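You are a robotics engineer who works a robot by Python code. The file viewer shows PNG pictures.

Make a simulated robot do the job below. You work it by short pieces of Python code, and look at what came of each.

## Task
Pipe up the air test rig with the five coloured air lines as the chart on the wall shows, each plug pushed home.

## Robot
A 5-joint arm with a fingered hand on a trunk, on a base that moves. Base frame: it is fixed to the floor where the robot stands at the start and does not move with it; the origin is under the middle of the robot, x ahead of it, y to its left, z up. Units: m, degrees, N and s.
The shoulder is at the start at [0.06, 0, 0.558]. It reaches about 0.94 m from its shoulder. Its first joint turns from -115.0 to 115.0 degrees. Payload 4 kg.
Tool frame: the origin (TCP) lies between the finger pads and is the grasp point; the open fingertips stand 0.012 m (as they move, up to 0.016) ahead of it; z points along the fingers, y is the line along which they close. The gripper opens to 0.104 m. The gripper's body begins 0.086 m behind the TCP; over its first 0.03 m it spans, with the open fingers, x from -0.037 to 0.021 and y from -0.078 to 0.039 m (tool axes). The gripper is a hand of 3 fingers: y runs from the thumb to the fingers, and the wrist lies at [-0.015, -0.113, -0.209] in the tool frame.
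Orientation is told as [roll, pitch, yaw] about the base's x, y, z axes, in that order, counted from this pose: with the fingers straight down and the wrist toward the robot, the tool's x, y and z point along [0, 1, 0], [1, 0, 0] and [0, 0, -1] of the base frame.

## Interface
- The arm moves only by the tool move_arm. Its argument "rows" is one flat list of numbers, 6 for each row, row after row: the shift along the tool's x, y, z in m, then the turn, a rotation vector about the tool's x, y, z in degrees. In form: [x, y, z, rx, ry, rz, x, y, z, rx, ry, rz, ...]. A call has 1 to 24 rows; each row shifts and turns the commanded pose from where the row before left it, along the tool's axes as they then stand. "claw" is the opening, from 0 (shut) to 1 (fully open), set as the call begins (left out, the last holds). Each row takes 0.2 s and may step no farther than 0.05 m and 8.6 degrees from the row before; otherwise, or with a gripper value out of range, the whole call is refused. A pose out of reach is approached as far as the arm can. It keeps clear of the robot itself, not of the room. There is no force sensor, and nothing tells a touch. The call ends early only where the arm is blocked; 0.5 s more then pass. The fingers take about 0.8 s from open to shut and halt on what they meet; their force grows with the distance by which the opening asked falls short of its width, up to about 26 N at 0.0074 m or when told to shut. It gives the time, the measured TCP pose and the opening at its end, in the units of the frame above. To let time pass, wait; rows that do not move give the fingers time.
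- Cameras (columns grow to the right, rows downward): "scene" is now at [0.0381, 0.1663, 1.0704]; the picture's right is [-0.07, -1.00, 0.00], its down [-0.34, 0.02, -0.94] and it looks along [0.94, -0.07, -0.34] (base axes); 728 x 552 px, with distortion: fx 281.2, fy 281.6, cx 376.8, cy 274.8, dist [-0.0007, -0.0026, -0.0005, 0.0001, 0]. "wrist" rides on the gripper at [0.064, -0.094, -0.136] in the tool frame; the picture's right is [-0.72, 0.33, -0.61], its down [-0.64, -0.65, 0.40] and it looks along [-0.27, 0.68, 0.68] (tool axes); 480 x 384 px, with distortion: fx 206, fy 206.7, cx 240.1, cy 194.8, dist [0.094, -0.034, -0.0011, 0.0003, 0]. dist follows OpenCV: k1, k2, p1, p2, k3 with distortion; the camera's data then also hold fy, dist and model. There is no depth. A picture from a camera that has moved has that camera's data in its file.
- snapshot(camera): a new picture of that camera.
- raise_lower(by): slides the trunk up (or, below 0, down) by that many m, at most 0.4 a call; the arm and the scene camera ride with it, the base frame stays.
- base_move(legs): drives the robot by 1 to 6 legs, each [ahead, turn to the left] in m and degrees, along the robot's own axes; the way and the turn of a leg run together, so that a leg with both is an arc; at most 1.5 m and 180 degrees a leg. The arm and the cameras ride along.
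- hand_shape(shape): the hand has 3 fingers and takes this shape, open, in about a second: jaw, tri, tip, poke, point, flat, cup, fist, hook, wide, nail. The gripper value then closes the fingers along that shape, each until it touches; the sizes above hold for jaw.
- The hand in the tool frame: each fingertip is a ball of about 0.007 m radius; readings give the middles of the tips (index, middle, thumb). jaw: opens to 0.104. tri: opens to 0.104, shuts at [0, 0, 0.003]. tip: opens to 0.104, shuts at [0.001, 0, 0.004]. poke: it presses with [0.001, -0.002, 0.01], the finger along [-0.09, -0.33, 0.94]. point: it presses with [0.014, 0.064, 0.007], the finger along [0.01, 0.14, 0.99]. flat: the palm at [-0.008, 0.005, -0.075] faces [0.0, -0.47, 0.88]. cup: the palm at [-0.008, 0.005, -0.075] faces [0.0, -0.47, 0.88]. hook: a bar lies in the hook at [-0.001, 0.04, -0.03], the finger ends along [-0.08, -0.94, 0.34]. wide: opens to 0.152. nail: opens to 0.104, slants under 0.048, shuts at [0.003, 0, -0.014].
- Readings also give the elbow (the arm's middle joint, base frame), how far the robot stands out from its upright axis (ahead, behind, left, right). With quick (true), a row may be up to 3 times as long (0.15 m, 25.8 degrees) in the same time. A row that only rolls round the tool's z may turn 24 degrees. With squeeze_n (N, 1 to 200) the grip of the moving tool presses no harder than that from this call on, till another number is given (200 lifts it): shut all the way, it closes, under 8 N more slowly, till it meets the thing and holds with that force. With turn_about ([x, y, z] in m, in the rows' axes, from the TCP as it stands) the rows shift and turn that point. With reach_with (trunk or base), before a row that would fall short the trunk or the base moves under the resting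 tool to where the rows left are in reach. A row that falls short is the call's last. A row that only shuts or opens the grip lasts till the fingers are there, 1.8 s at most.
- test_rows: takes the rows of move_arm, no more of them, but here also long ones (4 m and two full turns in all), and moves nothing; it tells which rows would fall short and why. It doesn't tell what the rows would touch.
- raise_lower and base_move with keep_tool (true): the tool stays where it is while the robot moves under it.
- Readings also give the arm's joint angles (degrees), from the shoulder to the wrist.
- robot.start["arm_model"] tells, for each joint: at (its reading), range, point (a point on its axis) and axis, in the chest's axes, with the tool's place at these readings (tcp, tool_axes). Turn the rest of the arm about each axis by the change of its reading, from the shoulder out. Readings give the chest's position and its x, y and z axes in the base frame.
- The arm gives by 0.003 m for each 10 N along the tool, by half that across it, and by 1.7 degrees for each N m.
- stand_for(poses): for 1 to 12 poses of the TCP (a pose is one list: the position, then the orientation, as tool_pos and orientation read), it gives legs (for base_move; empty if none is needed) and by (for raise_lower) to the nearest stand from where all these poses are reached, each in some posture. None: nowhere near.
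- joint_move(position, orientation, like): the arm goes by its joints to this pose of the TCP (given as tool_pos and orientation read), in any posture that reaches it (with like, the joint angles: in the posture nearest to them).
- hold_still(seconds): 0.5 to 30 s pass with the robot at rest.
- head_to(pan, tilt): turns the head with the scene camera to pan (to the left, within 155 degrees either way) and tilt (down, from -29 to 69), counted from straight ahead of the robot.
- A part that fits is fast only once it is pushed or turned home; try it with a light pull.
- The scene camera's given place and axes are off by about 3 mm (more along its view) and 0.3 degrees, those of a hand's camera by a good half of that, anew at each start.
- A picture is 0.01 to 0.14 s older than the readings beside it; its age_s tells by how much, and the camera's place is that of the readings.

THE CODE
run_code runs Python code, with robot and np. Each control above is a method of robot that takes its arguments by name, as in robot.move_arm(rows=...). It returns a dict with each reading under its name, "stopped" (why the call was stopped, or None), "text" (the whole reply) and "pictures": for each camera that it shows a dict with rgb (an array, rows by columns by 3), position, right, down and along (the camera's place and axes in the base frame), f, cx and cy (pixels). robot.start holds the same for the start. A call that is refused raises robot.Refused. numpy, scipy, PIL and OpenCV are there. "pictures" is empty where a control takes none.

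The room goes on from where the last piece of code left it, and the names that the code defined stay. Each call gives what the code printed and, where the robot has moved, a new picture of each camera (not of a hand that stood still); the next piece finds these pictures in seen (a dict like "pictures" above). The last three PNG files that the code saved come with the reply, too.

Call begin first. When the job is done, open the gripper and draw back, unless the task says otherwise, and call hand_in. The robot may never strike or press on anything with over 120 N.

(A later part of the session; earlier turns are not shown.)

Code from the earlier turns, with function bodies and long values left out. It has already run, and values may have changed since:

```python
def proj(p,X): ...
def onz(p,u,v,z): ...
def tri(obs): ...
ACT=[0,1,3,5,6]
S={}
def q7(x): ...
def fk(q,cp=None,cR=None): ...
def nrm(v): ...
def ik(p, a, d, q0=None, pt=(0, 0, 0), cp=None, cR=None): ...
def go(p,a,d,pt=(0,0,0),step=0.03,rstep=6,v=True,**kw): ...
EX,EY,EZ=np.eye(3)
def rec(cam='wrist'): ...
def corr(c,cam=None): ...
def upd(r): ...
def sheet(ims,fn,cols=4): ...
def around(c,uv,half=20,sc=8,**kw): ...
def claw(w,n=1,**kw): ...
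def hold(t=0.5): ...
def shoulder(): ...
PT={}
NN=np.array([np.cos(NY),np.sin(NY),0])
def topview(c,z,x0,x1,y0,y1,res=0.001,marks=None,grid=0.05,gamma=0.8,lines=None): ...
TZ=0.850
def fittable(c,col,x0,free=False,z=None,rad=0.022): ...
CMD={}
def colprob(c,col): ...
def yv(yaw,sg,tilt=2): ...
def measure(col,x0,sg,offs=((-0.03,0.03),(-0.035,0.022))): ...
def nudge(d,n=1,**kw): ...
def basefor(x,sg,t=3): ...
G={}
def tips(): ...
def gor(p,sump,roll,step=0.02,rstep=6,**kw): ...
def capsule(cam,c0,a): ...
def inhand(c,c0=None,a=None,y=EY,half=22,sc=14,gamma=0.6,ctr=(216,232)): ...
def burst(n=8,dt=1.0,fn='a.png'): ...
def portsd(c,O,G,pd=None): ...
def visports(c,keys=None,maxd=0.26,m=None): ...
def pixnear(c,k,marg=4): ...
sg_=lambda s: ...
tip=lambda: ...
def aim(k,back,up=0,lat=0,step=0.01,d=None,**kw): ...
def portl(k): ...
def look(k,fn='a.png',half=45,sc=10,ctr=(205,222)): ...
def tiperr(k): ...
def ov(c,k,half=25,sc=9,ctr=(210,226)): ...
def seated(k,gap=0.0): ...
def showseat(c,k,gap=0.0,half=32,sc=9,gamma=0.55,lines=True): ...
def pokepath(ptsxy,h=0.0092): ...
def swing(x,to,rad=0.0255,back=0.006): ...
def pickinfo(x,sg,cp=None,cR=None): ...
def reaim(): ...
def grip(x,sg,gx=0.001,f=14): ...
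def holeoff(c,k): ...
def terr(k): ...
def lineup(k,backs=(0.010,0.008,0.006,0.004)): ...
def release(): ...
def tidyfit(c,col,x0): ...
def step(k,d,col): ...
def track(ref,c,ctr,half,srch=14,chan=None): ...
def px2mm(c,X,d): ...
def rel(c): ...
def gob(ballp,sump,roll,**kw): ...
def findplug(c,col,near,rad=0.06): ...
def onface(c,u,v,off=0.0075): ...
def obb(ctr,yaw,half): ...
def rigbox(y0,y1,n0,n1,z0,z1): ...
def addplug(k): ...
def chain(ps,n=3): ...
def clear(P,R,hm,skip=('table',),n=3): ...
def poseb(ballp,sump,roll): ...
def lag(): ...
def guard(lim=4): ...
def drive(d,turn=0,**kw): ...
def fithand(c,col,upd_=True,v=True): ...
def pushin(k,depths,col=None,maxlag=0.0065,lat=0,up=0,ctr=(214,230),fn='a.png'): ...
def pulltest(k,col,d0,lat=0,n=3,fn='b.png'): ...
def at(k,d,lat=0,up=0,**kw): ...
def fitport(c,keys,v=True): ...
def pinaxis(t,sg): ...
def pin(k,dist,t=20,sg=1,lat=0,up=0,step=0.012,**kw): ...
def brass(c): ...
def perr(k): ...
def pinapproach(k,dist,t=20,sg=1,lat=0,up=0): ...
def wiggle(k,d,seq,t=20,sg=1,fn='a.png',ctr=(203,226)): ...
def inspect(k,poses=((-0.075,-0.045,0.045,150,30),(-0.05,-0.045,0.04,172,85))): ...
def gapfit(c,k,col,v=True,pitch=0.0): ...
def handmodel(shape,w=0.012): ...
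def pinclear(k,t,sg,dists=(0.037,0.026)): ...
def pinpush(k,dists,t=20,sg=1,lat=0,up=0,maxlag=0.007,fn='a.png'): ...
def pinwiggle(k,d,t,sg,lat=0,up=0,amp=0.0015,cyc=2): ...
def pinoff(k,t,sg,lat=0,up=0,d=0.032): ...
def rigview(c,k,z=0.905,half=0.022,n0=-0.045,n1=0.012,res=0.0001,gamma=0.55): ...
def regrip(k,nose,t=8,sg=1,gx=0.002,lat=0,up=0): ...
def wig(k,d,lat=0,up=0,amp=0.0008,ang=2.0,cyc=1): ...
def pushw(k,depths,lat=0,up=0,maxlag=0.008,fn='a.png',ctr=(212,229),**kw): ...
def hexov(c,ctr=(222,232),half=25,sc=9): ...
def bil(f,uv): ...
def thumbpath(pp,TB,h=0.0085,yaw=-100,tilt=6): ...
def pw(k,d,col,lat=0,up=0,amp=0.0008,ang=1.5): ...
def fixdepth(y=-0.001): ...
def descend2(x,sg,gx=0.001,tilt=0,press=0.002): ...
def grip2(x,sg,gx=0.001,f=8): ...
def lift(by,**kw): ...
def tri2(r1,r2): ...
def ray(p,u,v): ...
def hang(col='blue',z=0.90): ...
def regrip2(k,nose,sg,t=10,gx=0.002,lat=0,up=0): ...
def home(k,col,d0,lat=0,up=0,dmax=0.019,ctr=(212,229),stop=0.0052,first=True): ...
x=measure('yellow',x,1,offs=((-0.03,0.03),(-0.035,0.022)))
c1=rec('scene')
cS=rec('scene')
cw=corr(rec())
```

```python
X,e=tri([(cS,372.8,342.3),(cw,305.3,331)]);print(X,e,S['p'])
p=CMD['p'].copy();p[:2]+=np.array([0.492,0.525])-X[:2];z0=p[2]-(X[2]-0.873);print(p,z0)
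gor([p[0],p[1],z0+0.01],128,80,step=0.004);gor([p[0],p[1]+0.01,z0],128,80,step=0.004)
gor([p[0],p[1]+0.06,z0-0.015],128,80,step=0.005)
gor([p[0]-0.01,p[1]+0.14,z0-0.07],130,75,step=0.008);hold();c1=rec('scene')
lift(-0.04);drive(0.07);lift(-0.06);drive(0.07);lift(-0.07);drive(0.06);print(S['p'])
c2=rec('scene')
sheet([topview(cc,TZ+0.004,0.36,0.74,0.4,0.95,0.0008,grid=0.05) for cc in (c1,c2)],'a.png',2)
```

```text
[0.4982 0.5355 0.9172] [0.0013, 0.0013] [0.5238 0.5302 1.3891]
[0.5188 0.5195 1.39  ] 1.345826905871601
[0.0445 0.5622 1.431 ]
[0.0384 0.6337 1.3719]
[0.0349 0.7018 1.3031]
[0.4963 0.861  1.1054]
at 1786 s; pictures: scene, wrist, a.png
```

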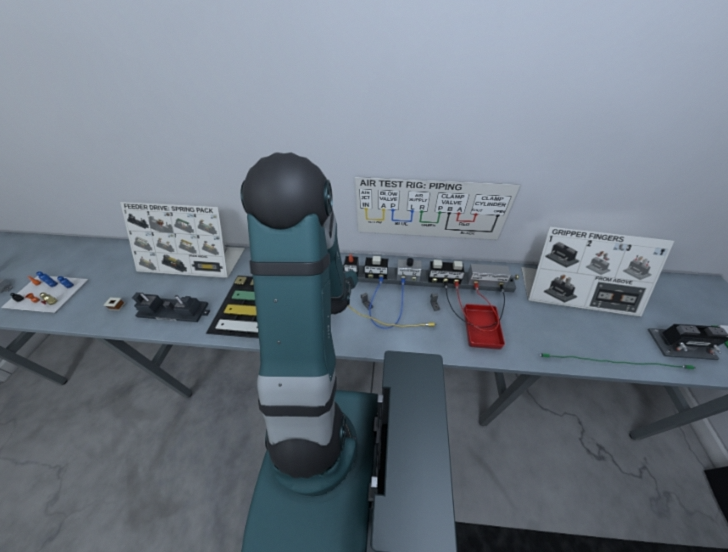

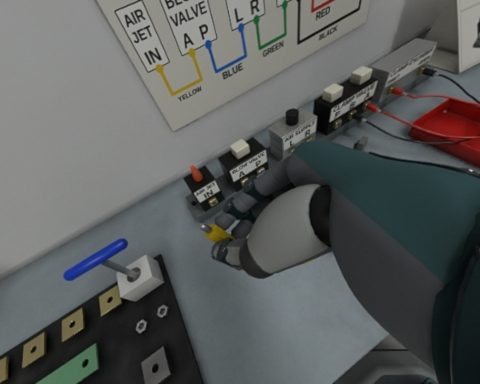

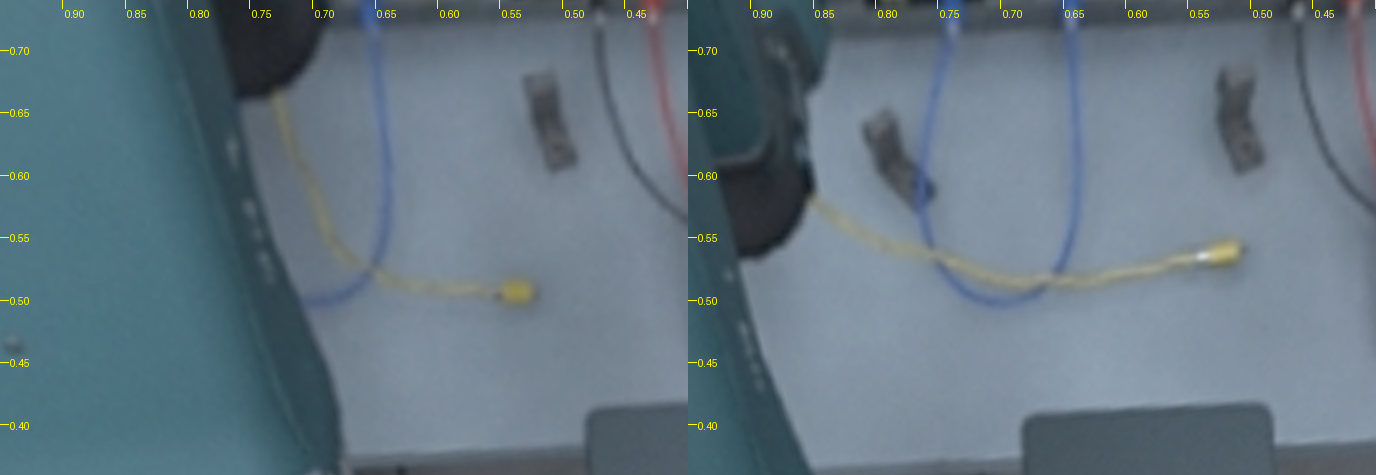

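```python
gor([0.50,0.87,1.06],148,70,step=0.012);lift(1.099-shoulder()[2],keep_tool=True)
drive(0.09);gor([0.57,0.885,1.0],170,80,step=0.012);print(shoulder())
k='IN';cw=corr(rec());fithand(cw,'yellow');fixdepth();tips()
q,e=ik(PT[k]+NN*0.006,G['a'],NN,q7([90,45,70,50,90]),tip());print(q[ACT],clear(*fk(q)[:2],handmodel('tri',0.01),skip=(),n=5))
aim(k,0.03,0.05,0.005);hold();cS=rec('scene');c=corr(rec())
sheet([topview(cS,TZ+0.004,0.36,0.74,0.4,0.95,0.0008,grid=0.05),inhand(c,G['c'],G['a'],half=25,sc=9,ctr=(210,226))],'a.png',2)
```

```text
[0.0303 0.7626 1.0998]
[0.0263 0.8535 1.1002]
in hand: along 1.3 lat -0.9 turn -0.3 [ 0.0028 -0.0017  0.0071] [ 0.9996 -0.0044  0.0272]
c [ 0.0023 -0.001   0.0083] a [ 0.9996 -0.0044  0.0272]
open 0.0059 [[9.5, 8.8, 4.0], [-9.0, 10.4, 3.7], [0.5, -12.6, 3.5]]
[96.4293 54.5077 60.6666 63.3949 85.0717] [('portIN', 3.8), ('blocks', 4.9), ('buttons', 11.7), ('portbA', 12.2), ('rail', 21.7)]
go err mm [-2.495  -1.4734  0.1458] deg 0.28 q [96.4 43.6 72.  63.1 85.3] open 0.0056
at 1803 s; pictures: scene, wrist, a.png
```

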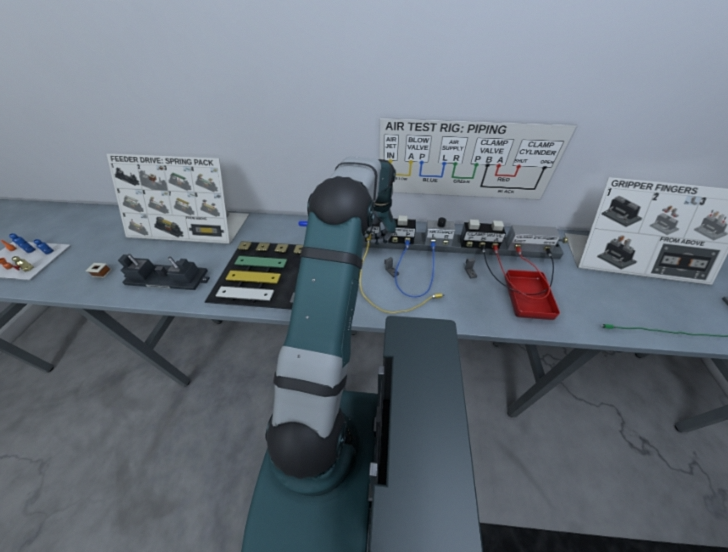

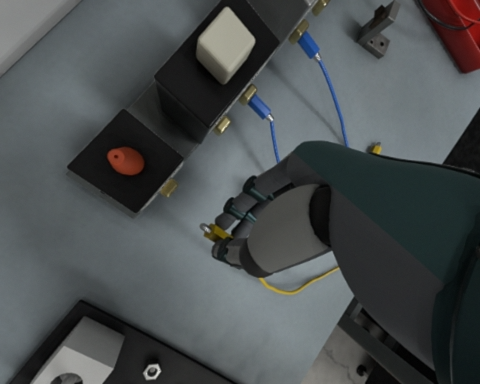

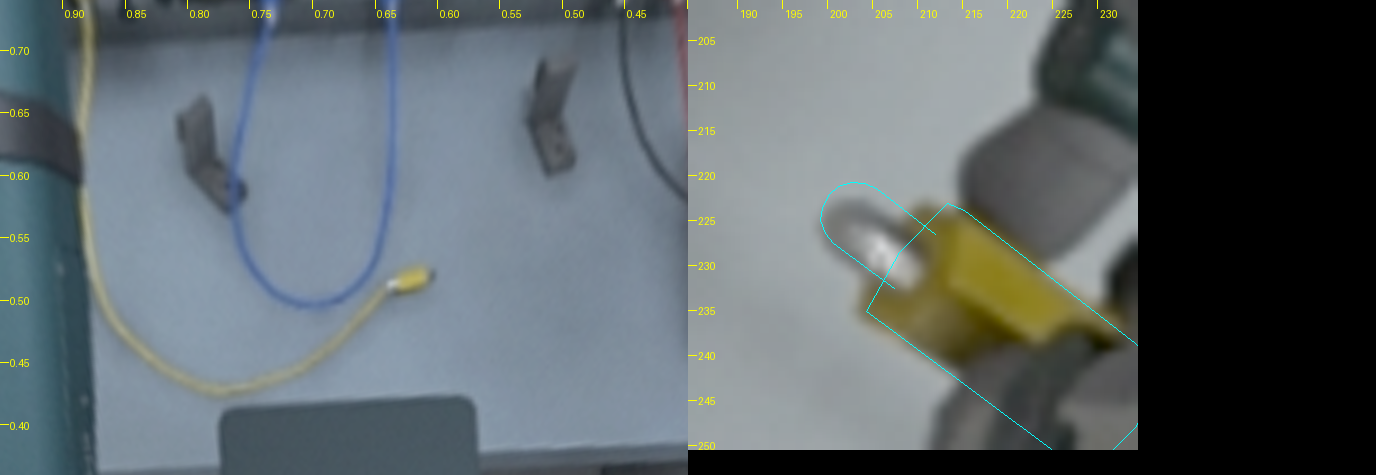

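```python
G['a']=nrm(np.array([0.997,-0.055,0.055]));G['c']=np.array([0.002,-0.0013,0.0075])
aim(k,0.014,0.008);lineup(k,backs=(0.009,0.007,0.006,0.005));tips();c=S['c']
sheet([ov(c,k),inhand(c,G['c'],G['a'],half=25,sc=9,ctr=(210,226))],'a.png',2);print(fithand(c,'yellow',False))
```

```text
go err mm [-0.7872 -1.8646  0.5091] deg 0.24 q [96.7 49.8 68.  61.4 88.1] open 0.0066
bias [[-0.3, 0.2, 0.8], [-0.6, -0.7, 0.9], [-0.0, -0.8, 0.0], [-0.9, -1.1, -0.2]] [-0.5 -0.6  0.4]
open 0.0066 [[9.5, 8.8, 4.0], [-9.0, 10.4, 3.7], [-1.0, -11.4, 2.9]]
in hand: along -0.6 lat 0.1 turn 2.2 [ 0.0014 -0.0012  0.0074] [ 0.9991 -0.0223  0.0356]
[-0.0006  0.0001  0.0381]
at 1817 s; pictures: scene, wrist, a.png
```

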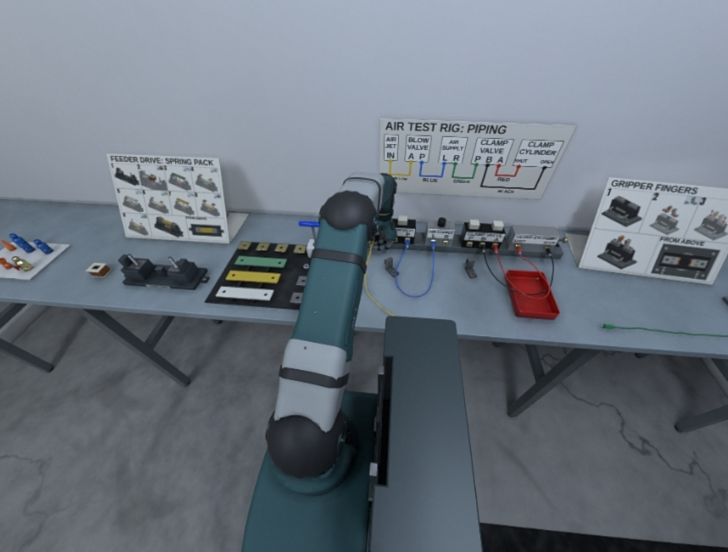

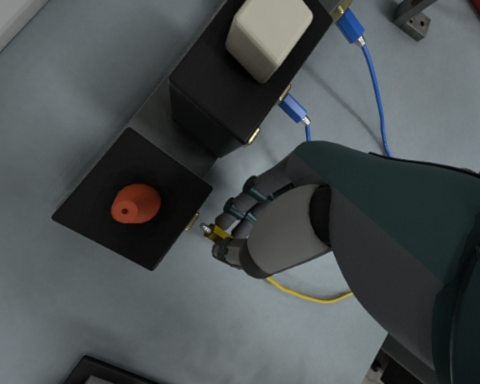

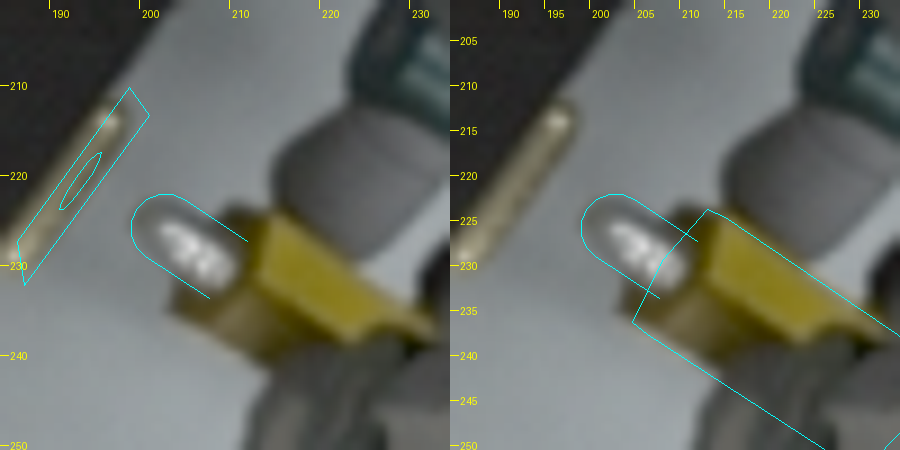

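```python
pushin(k,[-0.001,0.001,0.003,0.005,0.0065],col='yellow',maxlag=0.002,lat=0.0001);tips();rigview(S['c'],k).save('b.png')
```

```text
want -1.0 got [-1.2  0.1  1.1] lag 0.2 slip -1.1 lat 0.0 turn 3.1 => nose -2.3 open 0.0066
want 1.0 got [ 0.2 -0.4  1.1] lag 0.8 slip -1.9 lat -0.9 turn 3.2 => nose -1.6 open 0.0037
want 3.0 got [2.9 0.9 1.1] lag 0.1 slip -12.5 lat -8.5 turn -0.0 => nose -9.6 open 0.0
Traceback (most recent call last):
  File "code196", line 1, in <module>
    pushin(k,[-0.001,0.001,0.003,0.005,0.0065],col='yellow',maxlag=0.002,lat=0.0001);tips();rigview(S['c'],k).save('b.png')
    ~~~~~~^^^^^^^^^^^^^^^^^^^^^^^^^^^^^^^^^^^^^^^^^^^^^^^^^^^^^^^^^^^^^^^^^^^^^^^^^^
  File "code79", line 7, in pushin
    x=fithand(S['c'],col,False,False);s_='slip %.1f lat %.1f turn %.1f => nose %.1f'%(1000*x[0],1000*x[1],np.degrees(x[2]),1000*(m[0]+x[0]))
  File "code78", line 7, in fithand
    ff=f[Gp[:,1],Gp[:,0]];ff=np.clip(ff/max(0.25,np.percentile(ff[ff>0.15],35)),0,1)
                                                 ~~~~~~~~~~~~~^^^^^^^^^^^^^^^^
IndexError: index -1 is out of bounds for axis 0 with size 0
at 1828 s; pictures: scene, wrist
```

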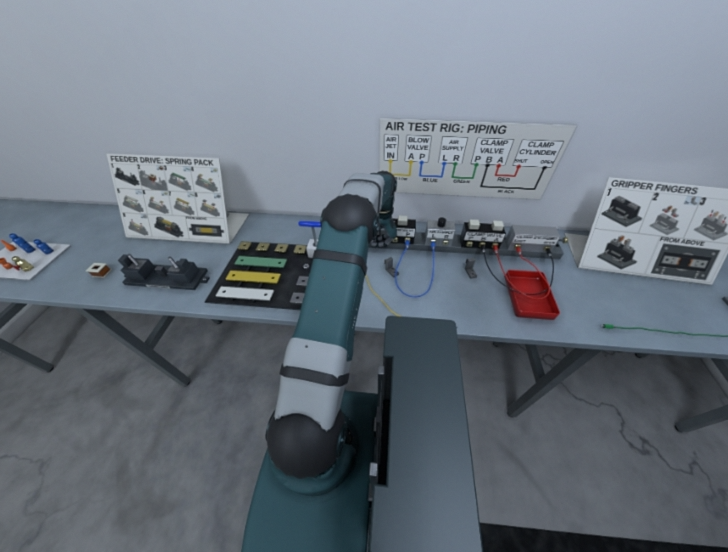

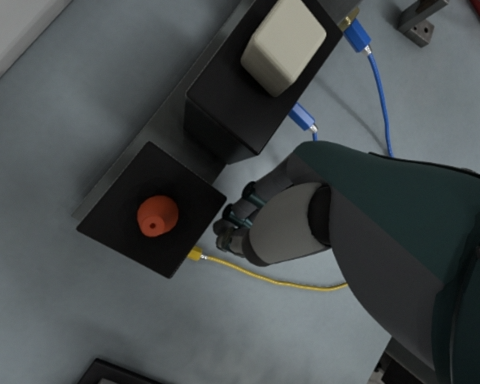

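```python
nudge(-NN*0.02+EZ*0.004,3);claw(0.024,squeeze_n=14);nudge(-NN*0.04+EZ*0.07,4)
gor([0.55,0.86,1.04],160,60);hold();c=corr(rec())
topview(c,TZ+0.004,0.30,0.74,0.52,1.02,0.0007).save('a.png')
```

```text
at 1833 s; pictures: scene, wrist, a.png
```

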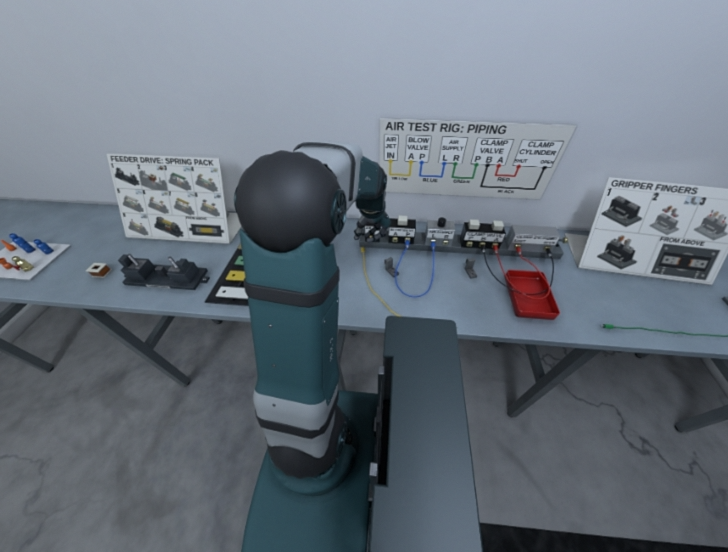

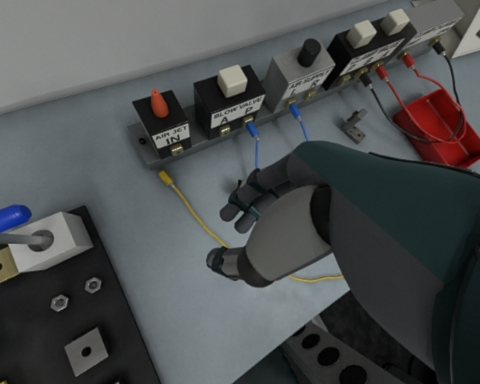

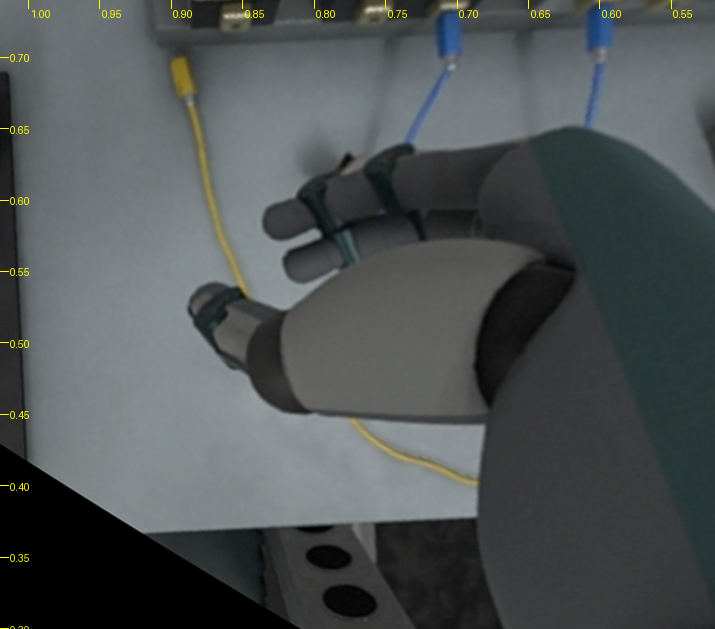

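```python
gor([0.50,0.85,1.02],146,0);drive(-0.22);gor([0.46,0.60,0.97],150,0);hold();c=corr(rec());print(shoulder())
topview(c,TZ+0.004,0.32,0.60,0.50,0.85,0.0005).save('a.png')
```

```text
[0.0386 0.634  1.0991]
at 1842 s; pictures: scene, wrist, a.png
```

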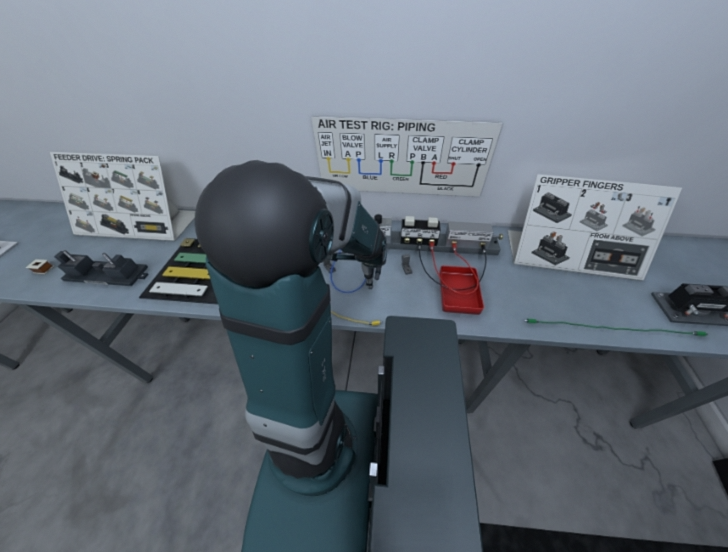

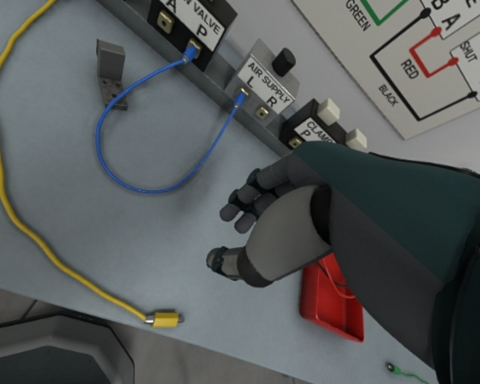

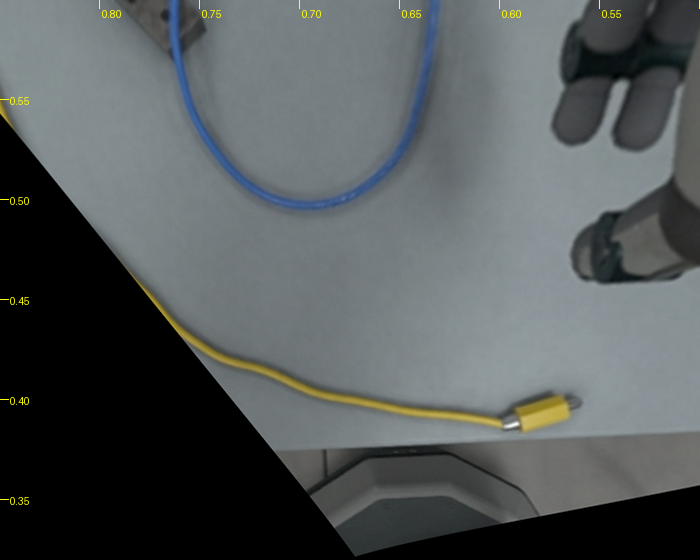

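```python
cB0=c
x=fittable(c,'yellow',[0.394,0.578,np.radians(-77)]);print(x,np.degrees(x[2]))
lift(0.14);d,info=basefor(x,-1,0.5);print(d,info);drive(d);print(shoulder())
go([x[0]+0.02,x[1],TZ+0.06],EY,yv(x[2],-1,0)[1],(0,0,0.005))
x=measure('yellow',x,-1,offs=((-0.025,0.03),(-0.03,0.022)));print(x,pickinfo(x,-1));cB1=S['c']
F=[colprob(w,'blue') for w in (cB0,cB1)]
for yy in (0.68,0.69,0.70,0.71,0.72):
    X_,Z=np.meshgrid(np.arange(0.47,0.53,0.0005),np.arange(0.845,0.885,0.0005));P=np.c_[X_.ravel(),np.full(X_.size,yy),Z.ravel()]
    sc=np.ones(len(P))
    for w,f in zip((cB0,cB1),F): sc*=bil(f,proj(w,P))
    m=sc>0.6*sc.max();print(yy,sc.max().round(2),P[m].mean(0).round(4),P[m].std(0).round(4))
```

```text
[ 0.3937  0.5796 -1.2583] -72.09710193609969
[0.0381 0.634  1.2395]
-0.17534608626843254 (array([ 76.0841,  49.9591,   0.    , 140.22  ,   0.    , -46.4516,  -1.3246]), 5.128972223897589e-15, np.float64(0.5000023701185745))
[0.0483 0.461  1.2391]
go err mm [ 0.8396 -2.321   1.9023] deg 0.43 q [ 77.5  38.3 142.3 -37.6  -2.9] open 0.0229
fit [0.3923 0.5819] -74.3 read err [ 2.  -2.1  2.6]
fit [0.3942 0.5816] -73.6 read err [ 0.9 -0.7  3.4]
[ 0.3933  0.5818 -1.2905] (array([ 76.2025,  49.9622,   0.    , 140.529 ,   0.    , -46.7857,   0.786 ]), 1.1464054729786217e-14, np.float64(-0.7627736577144958))
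0.68 0.36 [0.5004 0.68   0.8539] [0.0017 0.     0.002 ]
0.69 0.41 [0.498  0.69   0.8539] [0.0016 0.     0.0021]
0.7 0.48 [0.4977 0.7    0.8538] [0.0015 0.     0.002 ]
0.71 0.48 [0.4999 0.71   0.8531] [0.0016 0.     0.0023]
0.72 0.52 [0.5044 0.72   0.8522] [0.0017 0.     0.0028]
at 1853 s; pictures: scene, wrist, a.png
```

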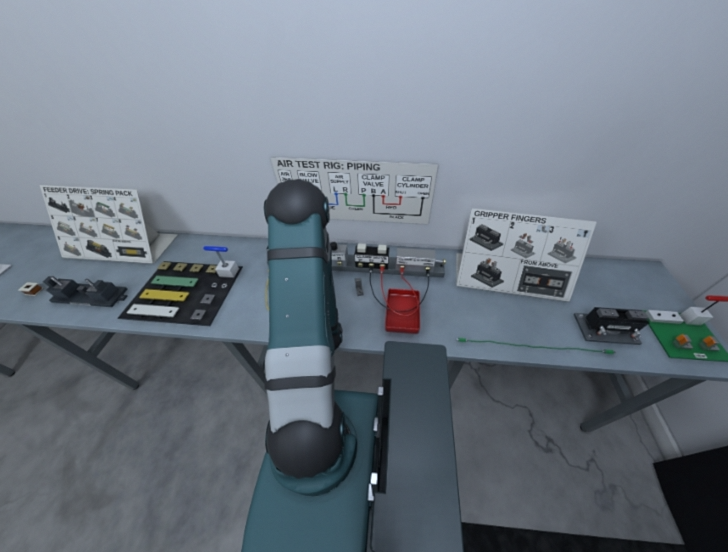

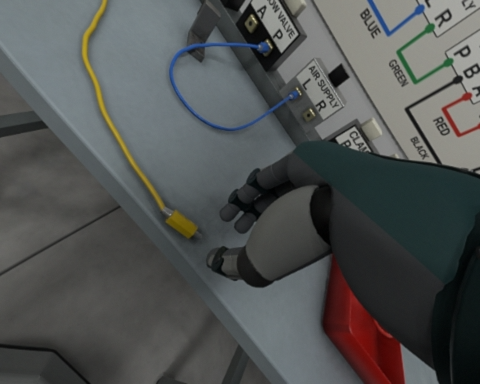

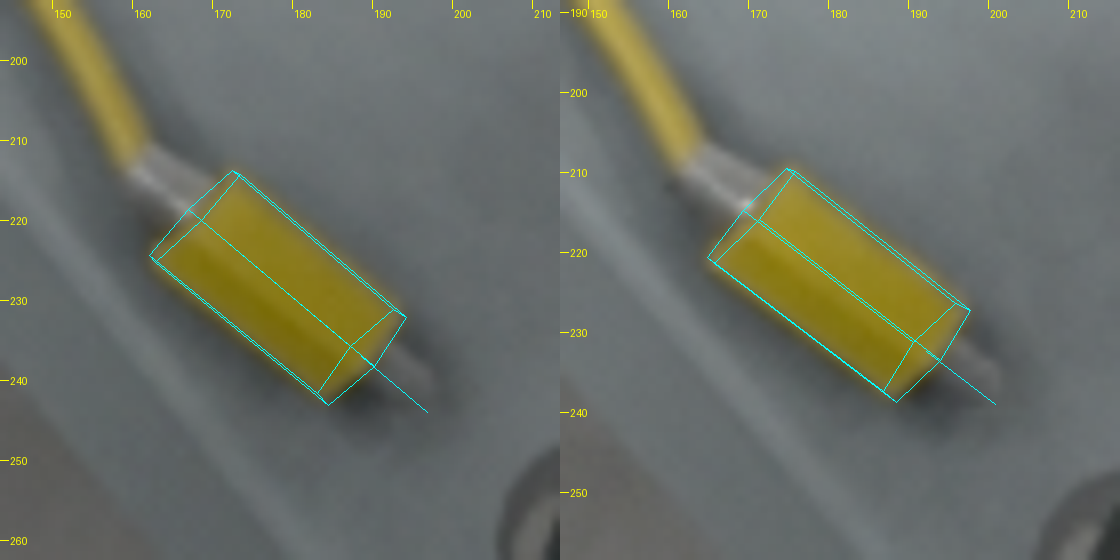

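```python
def grip2(x,sg,gx=0.001,f=8,press=0.002):
    claw(0.024);descend2(x,sg,gx=gx,press=press);cs=[rec()]
    claw(0,squeeze_n=4);hold();cs.append(rec())
    claw(0,squeeze_n=f);nudge([0,0,0.014],4);claw(0,squeeze_n=f);hold();tips();cs.append(rec());S['c']=corr(cs[-1])
    sheet([inhand(c,G['c'],G['a'],half=28,sc=9,ctr=(222,236)) for c in cs],'b.png',3)
grip2(x,-1,gx=0.002,f=7,press=0.0022);print(G,fithand(S['c'],'yellow',False))
```

```text
err [-0.1 -0.1  0.7]
at [ 1.2 -0.7 -0.4] t -0.7
open 0.009 [[9.6, 10.8, 4.7], [-9.7, 11.1, 3.7], [0.3, -13.2, 2.6]]
in hand: along -0.1 lat -1.1 turn 0.4 [-0.0019 -0.0001  0.0059] [-0.9999 -0.0052 -0.0089]
{'a': array([-0.9999,  0.    , -0.0122]), 'c': array([-0.002 , -0.001 ,  0.0065]), 'b': array([-0.0005, -0.0006,  0.0004]), 'x0': np.float64(-0.0006059348510478258), 'pb': array([-0.0001, -0.0009, -0.0005])} [-0.0001 -0.0011  0.0061]
at 1864 s; pictures: scene, wrist, b.png
```

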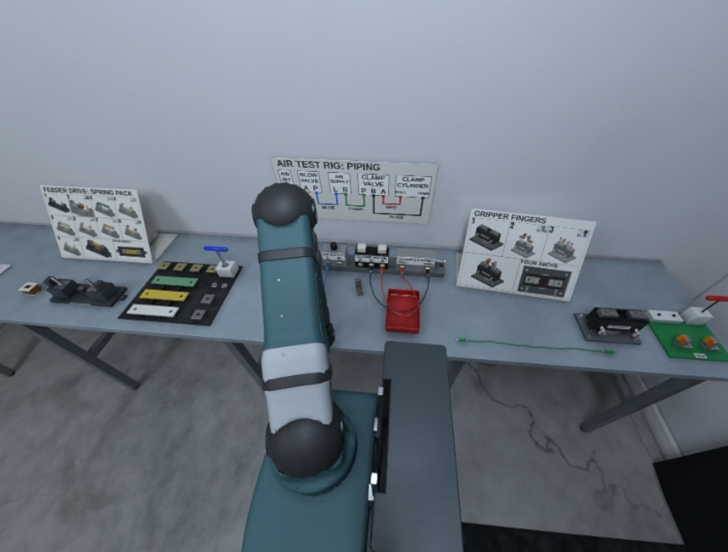

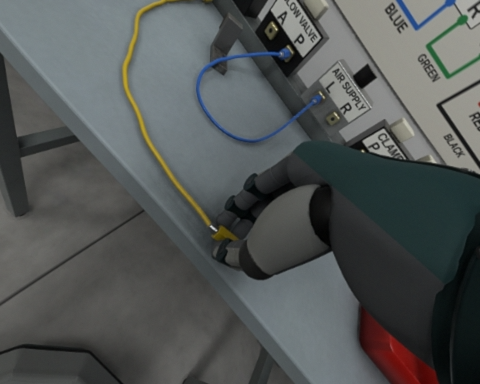

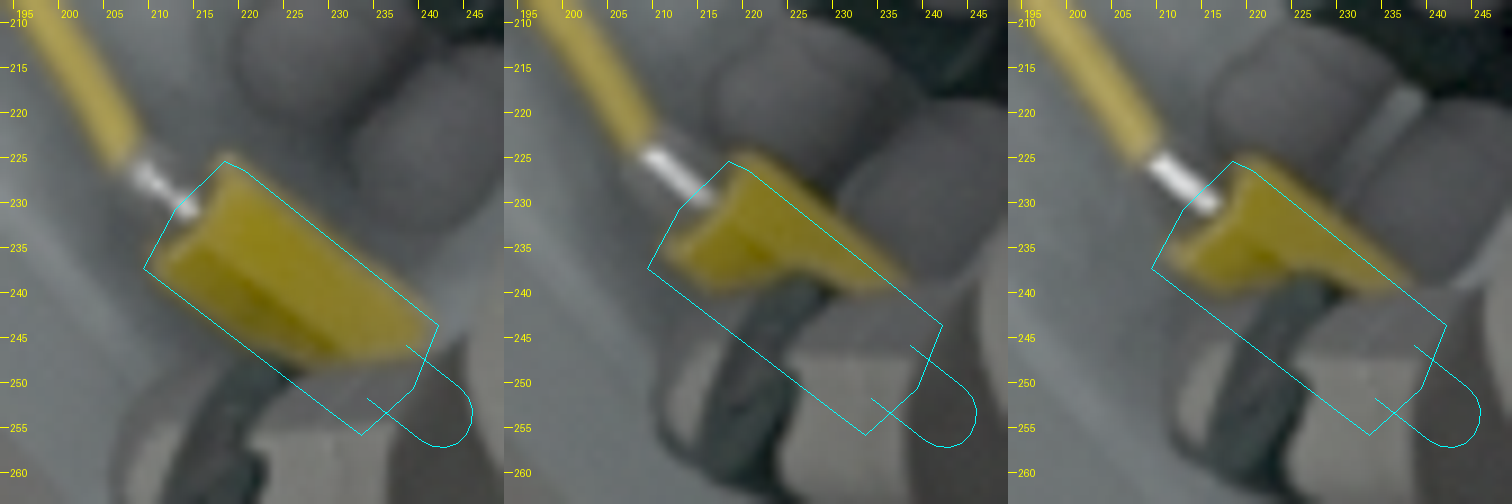

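```python
Ws=(cB0,cB1,S['c']);F=[colprob(w,'blue') for w in Ws];L=[]
for yy in np.arange(0.65,0.722,0.006):
    X_,Z=np.meshgrid(np.arange(0.47,0.56,0.0004),np.arange(0.845,0.885,0.0004));P=np.c_[X_.ravel(),np.full(X_.size,yy),Z.ravel()]
    sc=np.ones(len(P))
    for w,f in zip(Ws,F): sc*=bil(f,proj(w,P))
    m=sc>0.6*sc.max();L.append(P[m].mean(0))
L=np.array(L);print(L)
pf=np.polyfit(L[:,1],L[:,0],3)
for yy in (0.665,0.67,0.675,0.68):
    xx=np.polyval(pf,yy);sl=np.polyval(np.polyder(pf),yy);yaw=np.arctan2(-1,-sl);print(yy,xx,np.degrees(yaw),pickinfo(np.array([xx,yy,yaw]),-1)[2])
```

```text
[[0.5242 0.65   0.856 ]
 [0.5169 0.656  0.8544]
 [0.5118 0.662  0.853 ]
 [0.5067 0.668  0.853 ]
 [0.5038 0.674  0.8523]
 [0.501  0.68   0.8524]
 [0.4993 0.686  0.8525]
 [0.4984 0.692  0.8525]
 [0.498  0.698  0.8527]
 [0.4988 0.704  0.8524]
 [0.5004 0.71   0.8519]
 [0.5026 0.716  0.8517]]
0.665 0.5092298379738764 -52.77811037035941 10.057046983888194
0.67 0.5057811062911668 -58.169280739794125 5.803901575601942
0.675 0.5030129525807183 -64.01481918612406 1.4045208743890811
0.68 0.5008977841391875 -70.22269998377224 -3.1920707732455718
at 1864 s; pictures: none, as the robot has not moved
```

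```python
def deepen(xa,sg,col,cx,zs=(0.005,0.003,0.0015,0.0,-0.001),f=3):
    a,y=yv(xa[2],sg,0);pt=np.array([cx,-0.0008,0.0034]);T=np.array([xa[0],xa[1],TZ+0.0104]);es=[];cs=[]
    go(T+[0,0,0.03],EY,y,pt,v=False,step=0.015)
    for dz in (0.012,0.009,0.007):
        go(T+[0,0,dz],EY,y,pt,step=0.006,v=False);hold();es.append(S['p']+S['R']@pt-(T+[0,0,dz]))
    e=0.8*np.mean(es,0);print('err',(1000*e).round(1),'t',np.degrees(np.arcsin(S['R'][:,2]@a)).round(1));cs.append(corr(rec()))
    claw(0,squeeze_n=f)
    for dz in zs:
        go(T-e+[0,0,dz],EY,y,pt,step=0.002,v=False);hold();c=corr(rec());cs.append(c);x_=fithand(c,col,False,False)
        print('dz %.1f got'%(1000*dz),(1000*(S['p']+S['R']@pt-T)).round(1),'fit',(x_*[1000,1000,57.3]).round(1),'open',S['r']['opening'])
    S['anv']=(T-e,y,pt,a);return cs
gor(CMD['p']+[0.01,0.0,0.03],S['q'][1]+S['q'][3]+S['q'][5],S['q'][6])
xa=np.array([0.5056,0.6713,np.radians(-59.3)])
cs=deepen(xa,-1,'yellow',-0.002)
sheet([inhand(c,G['c'],G['a'],half=22,sc=7,ctr=(220,232)) for c in cs],'a.png',6)
```

```text
err [ 1.2 -0.3 -0.5] t 5.2
dz 5.0 got [-0.6  1.1  4.6] fit [-0.4 -0.6 -0.8] open 0.0067
dz 3.0 got [-0.8 -2.   2.5] fit [-0.2 -0.8 -0.1] open 0.0067
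dz 1.5 got [-0.3  0.3  2.3] fit [ 0.2 -1.  -0.2] open 0.0067
dz 0.0 got [-1.3  0.2 -0.1] fit [ 0.7 -0.8 -0.8] open 0.0067
dz -1.0 got [-0.9  0.5 -0.4] fit [ 0.9 -0.7 -0.7] open 0.0067
at 1888 s; pictures: scene, wrist, a.png
```

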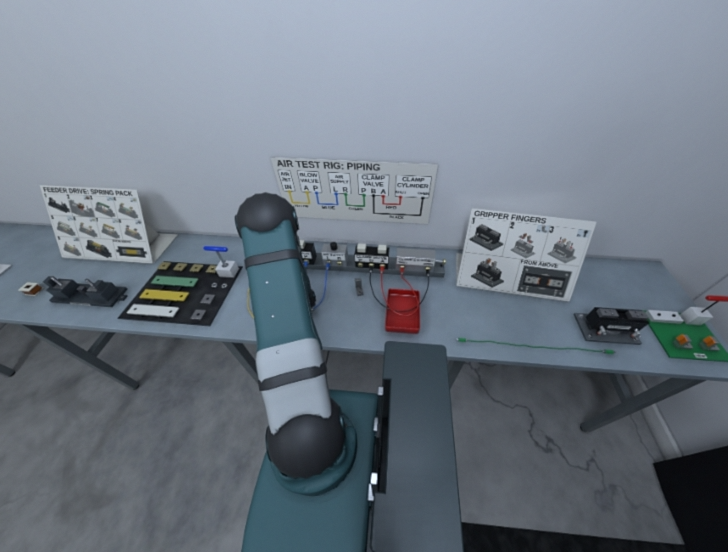

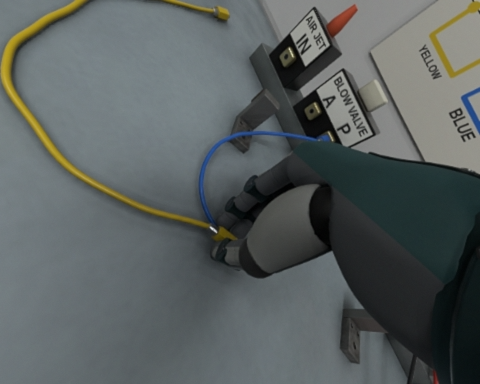

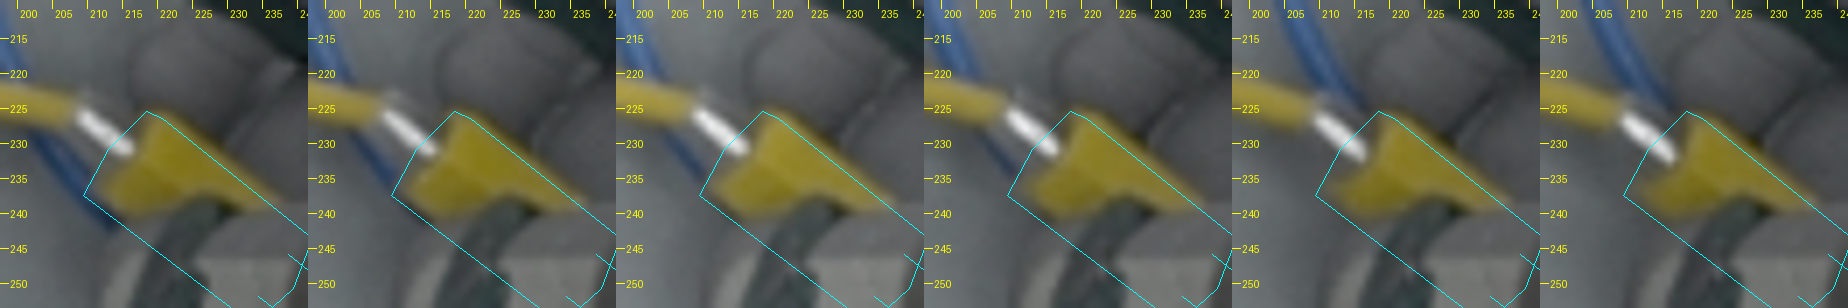

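```python
claw(0,squeeze_n=5);nudge([0,0,0.02],4);hold();c=corr(rec());c0=c;print(fithand(c,'yellow',False));tips()
gor([0.50,0.68,0.96],150,-25,step=0.015);drive(0.15);gor([0.52,0.83,1.10],150,-60,step=0.015);drive(0.15)
gor([0.53,0.90,1.17],130,-80,step=0.012);hold();print(shoulder(),S['p']);c=corr(rec());print(fithand(c,'yellow',False));tips()
sheet([inhand(cc,G['c'],G['a'],half=22,sc=9,ctr=(220,232)) for cc in (c0,c)],'a.png',6)
```

```text
in hand: along 0.7 lat -0.5 turn 0.3 [-0.0027 -0.0006  0.0062] [-0.9999 -0.0039 -0.0097]
[ 0.0007 -0.0005  0.0046]
open 0.0057 [[8.0, 11.2, 3.8], [-9.1, 10.1, 4.2], [0.4, -12.7, 4.3]]
[0.0314 0.7554 1.2391] [0.5305 0.9015 1.1697]
in hand: along 1.7 lat -0.2 turn -0.6 [-0.0037 -0.0008  0.0064] [-0.9998  0.0086 -0.0177]
[ 0.0017 -0.0002 -0.0101]
open 0.0056 [[8.0, 11.2, 3.8], [-9.1, 10.1, 4.2], [0.4, -12.7, 4.3]]
at 1910 s; pictures: scene, wrist, a.png
```

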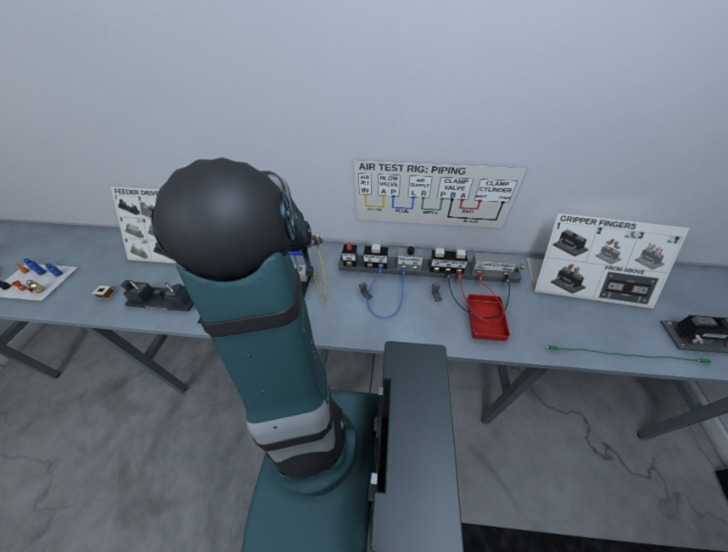

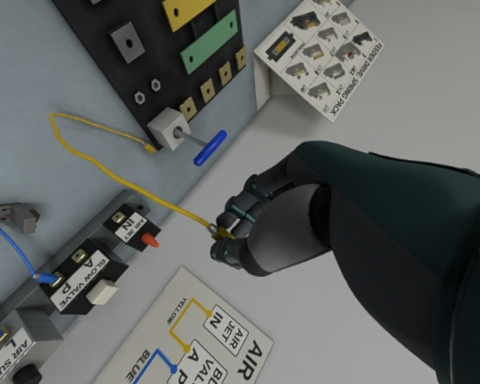

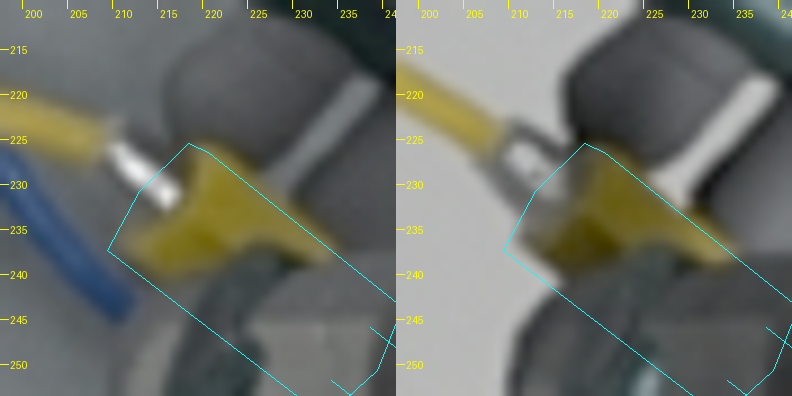

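```python
gor([0.53,0.86,1.18],128,-80,step=0.012);lift(0.21);upd(robot.hold_still(seconds=1.0));print(S['p']);tips()
cS=rec('scene');cw=corr(rec());print(fithand(cw,'yellow',False))
```

```text
[0.0319 0.7548 1.4488]
[0.5281 0.861  1.3916]
open 0.0056 [[8.0, 11.2, 3.8], [-9.1, 10.1, 4.2], [0.4, -12.7, 4.3]]
in hand: along 1.8 lat -0.1 turn -0.6 [-0.0038 -0.0009  0.0064] [-0.9998  0.0095 -0.0182]
[ 0.0018 -0.0001 -0.0112]
at 1919 s; pictures: scene, wrist
```

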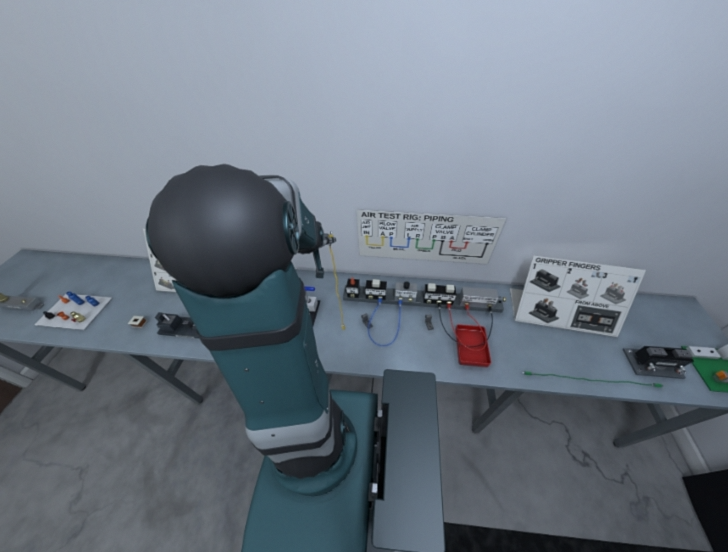

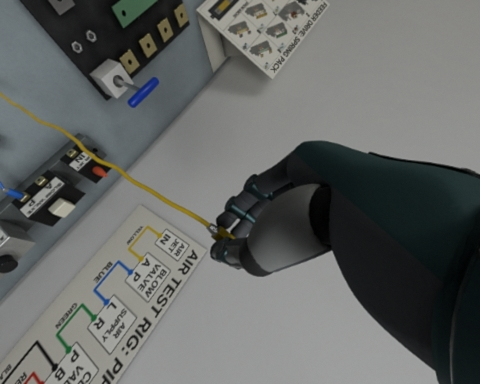

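```python
X=onz(cS,343,328,0.92);off=X-S['p'];print(X,off)
drive(-0.16);p=np.array([0.535-off[0],0.545-off[1],1.39]);gor(p,128,-80,step=0.008);upd(robot.hold_still(seconds=2.0))
z0=1.39-0.046
gor([p[0],p[1]+0.005,z0],128,-80,step=0.005)
gor([p[0],p[1]+0.06,z0-0.015],128,-80,step=0.006)
gor([p[0]-0.01,p[1]+0.14,z0-0.07],130,-75,step=0.009);hold();c1=rec('scene')
lift(-0.05);drive(0.10);lift(-0.10);drive(0.09);print(S['p'],shoulder());tips()
c2=rec('scene');cw=corr(rec());print(fithand(cw,'yellow',False))
sheet([topview(cc,TZ+0.004,0.36,0.74,0.4,0.95,0.0008,grid=0.05) for cc in (c1,c2)],'a.png',2)
```

```text
[0.5203 0.861  0.92  ] [-0.0078  0.     -0.4716]
[0.0425 0.5918 1.3988]
[0.0348 0.6945 1.2983]
[0.5231 0.8823 1.124 ] [0.0295 0.7846 1.2965]
open 0.0048 [[8.7, 9.4, 4.1], [-8.2, 9.9, 4.0], [1.1, -13.4, 4.3]]
in hand: along 1.4 lat 0.1 turn -0.7 [-0.0034 -0.0011  0.0065] [-0.9998  0.0102 -0.0187]
[ 0.0014  0.0001 -0.012 ]
at 1952 s; pictures: scene, wrist, a.png
```

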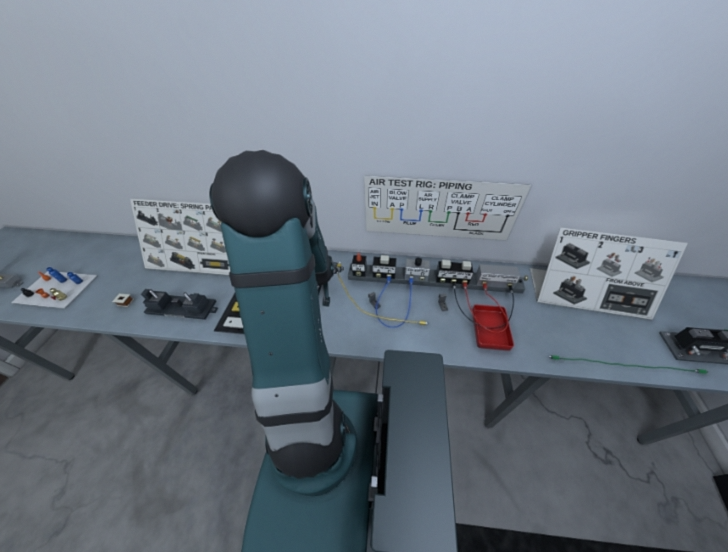

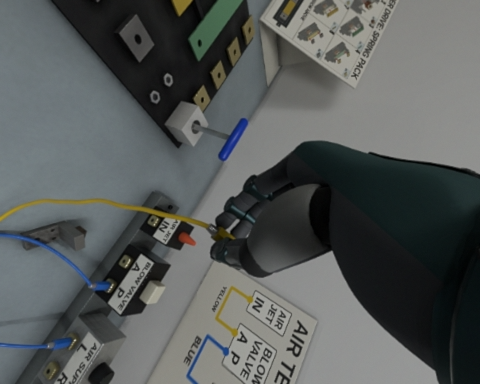

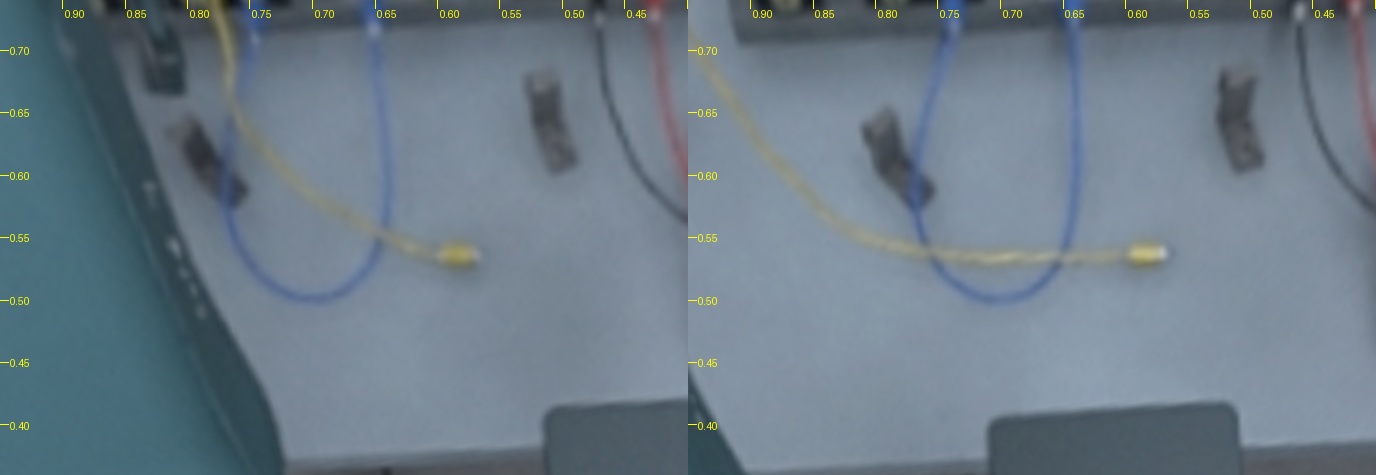

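```python
def seat(xy,sg,col,t=1.0,over=(0.002,0.0,-0.0015,-0.003),f=None):
    sh=shoulder();az=np.arctan2(xy[1]-sh[1],xy[0]-sh[0]);x_=np.array([xy[0],xy[1],az+sg*np.pi/2])
    for _ in range(4):
        t0=pickinfo(x_,sg)[2];x2=x_.copy();x2[2]+=0.01;t1=pickinfo(x2,sg)[2];x_[2]+=0.01*(t-t0)/(t1-t0)
    a,y=yv(x_[2],sg,0);pt=np.array([0,-0.0008,0.0124]);T=np.array([xy[0],xy[1],TZ]);cs=[]
    go(T+[0,0,0.025],EY,y,pt,v=False,step=0.02);go(T+[0,0,0.007],EY,y,pt,v=False,step=0.008);hold();e=0.6*(S['p']+S['R']@pt-(T+[0,0,0.007]));e[:2]=0
    c=corr(rec());cs.append(c);print('before',(fithand(c,col,False,False)*[1000,1000,57.3]).round(1),S['r']['opening'])
    if f: claw(0,squeeze_n=f)
    for dz in over:
        go(T-e+[0,0,dz],EY,y,pt,step=0.002,v=False);hold();c=corr(rec());cs.append(c)
        print('dz %.1f got'%(1000*dz),(1000*(S['p']+S['R']@pt-T)).round(1),'fit',(fithand(c,col,False,False)*[1000,1000,57.3]).round(1),'open',S['r']['opening'])
    nudge([0,0,0.012],3);hold();c=corr(rec());cs.append(c);print('after',(fithand(c,col,False,False)*[1000,1000,57.3]).round(1),end=' ');tips();S['c']=c
    sheet([inhand(c,G['c'],G['a'],half=22,sc=7,ctr=(220,232)) for c in cs],'a.png',6);return cs
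gor([0.54,0.86,1.02],146,-40,step=0.02);gor([0.535,0.86,0.93],145,-5,step=0.02)
cs=seat((0.535,0.86),-1,'yellow',t=2.0)
```

```text
before [ 0.6  0.3 -0.2] 0.0043
dz 2.0 got [0.9 0.3 2.7] fit [-0.  -0.2  0.5] open 0.0054
dz 0.0 got [0.6 1.2 0.1] fit [ 0.3 -0.  -0. ] open 0.0052
dz -1.5 got [0.7 1.2 0. ] fit [ 0.3 -0.1  0.2] open 0.0052
dz -3.0 got [0.8 0.9 0. ] fit [ 0.1 -0.1 -0.2] open 0.0053
after [0.2 0.1 0.3] open 0.0051 [[9.2, 10.3, 4.4], [-8.3, 10.3, 4.1], [-0.6, -13.4, 3.7]]
at 1966 s; pictures: scene, wrist, a.png
```

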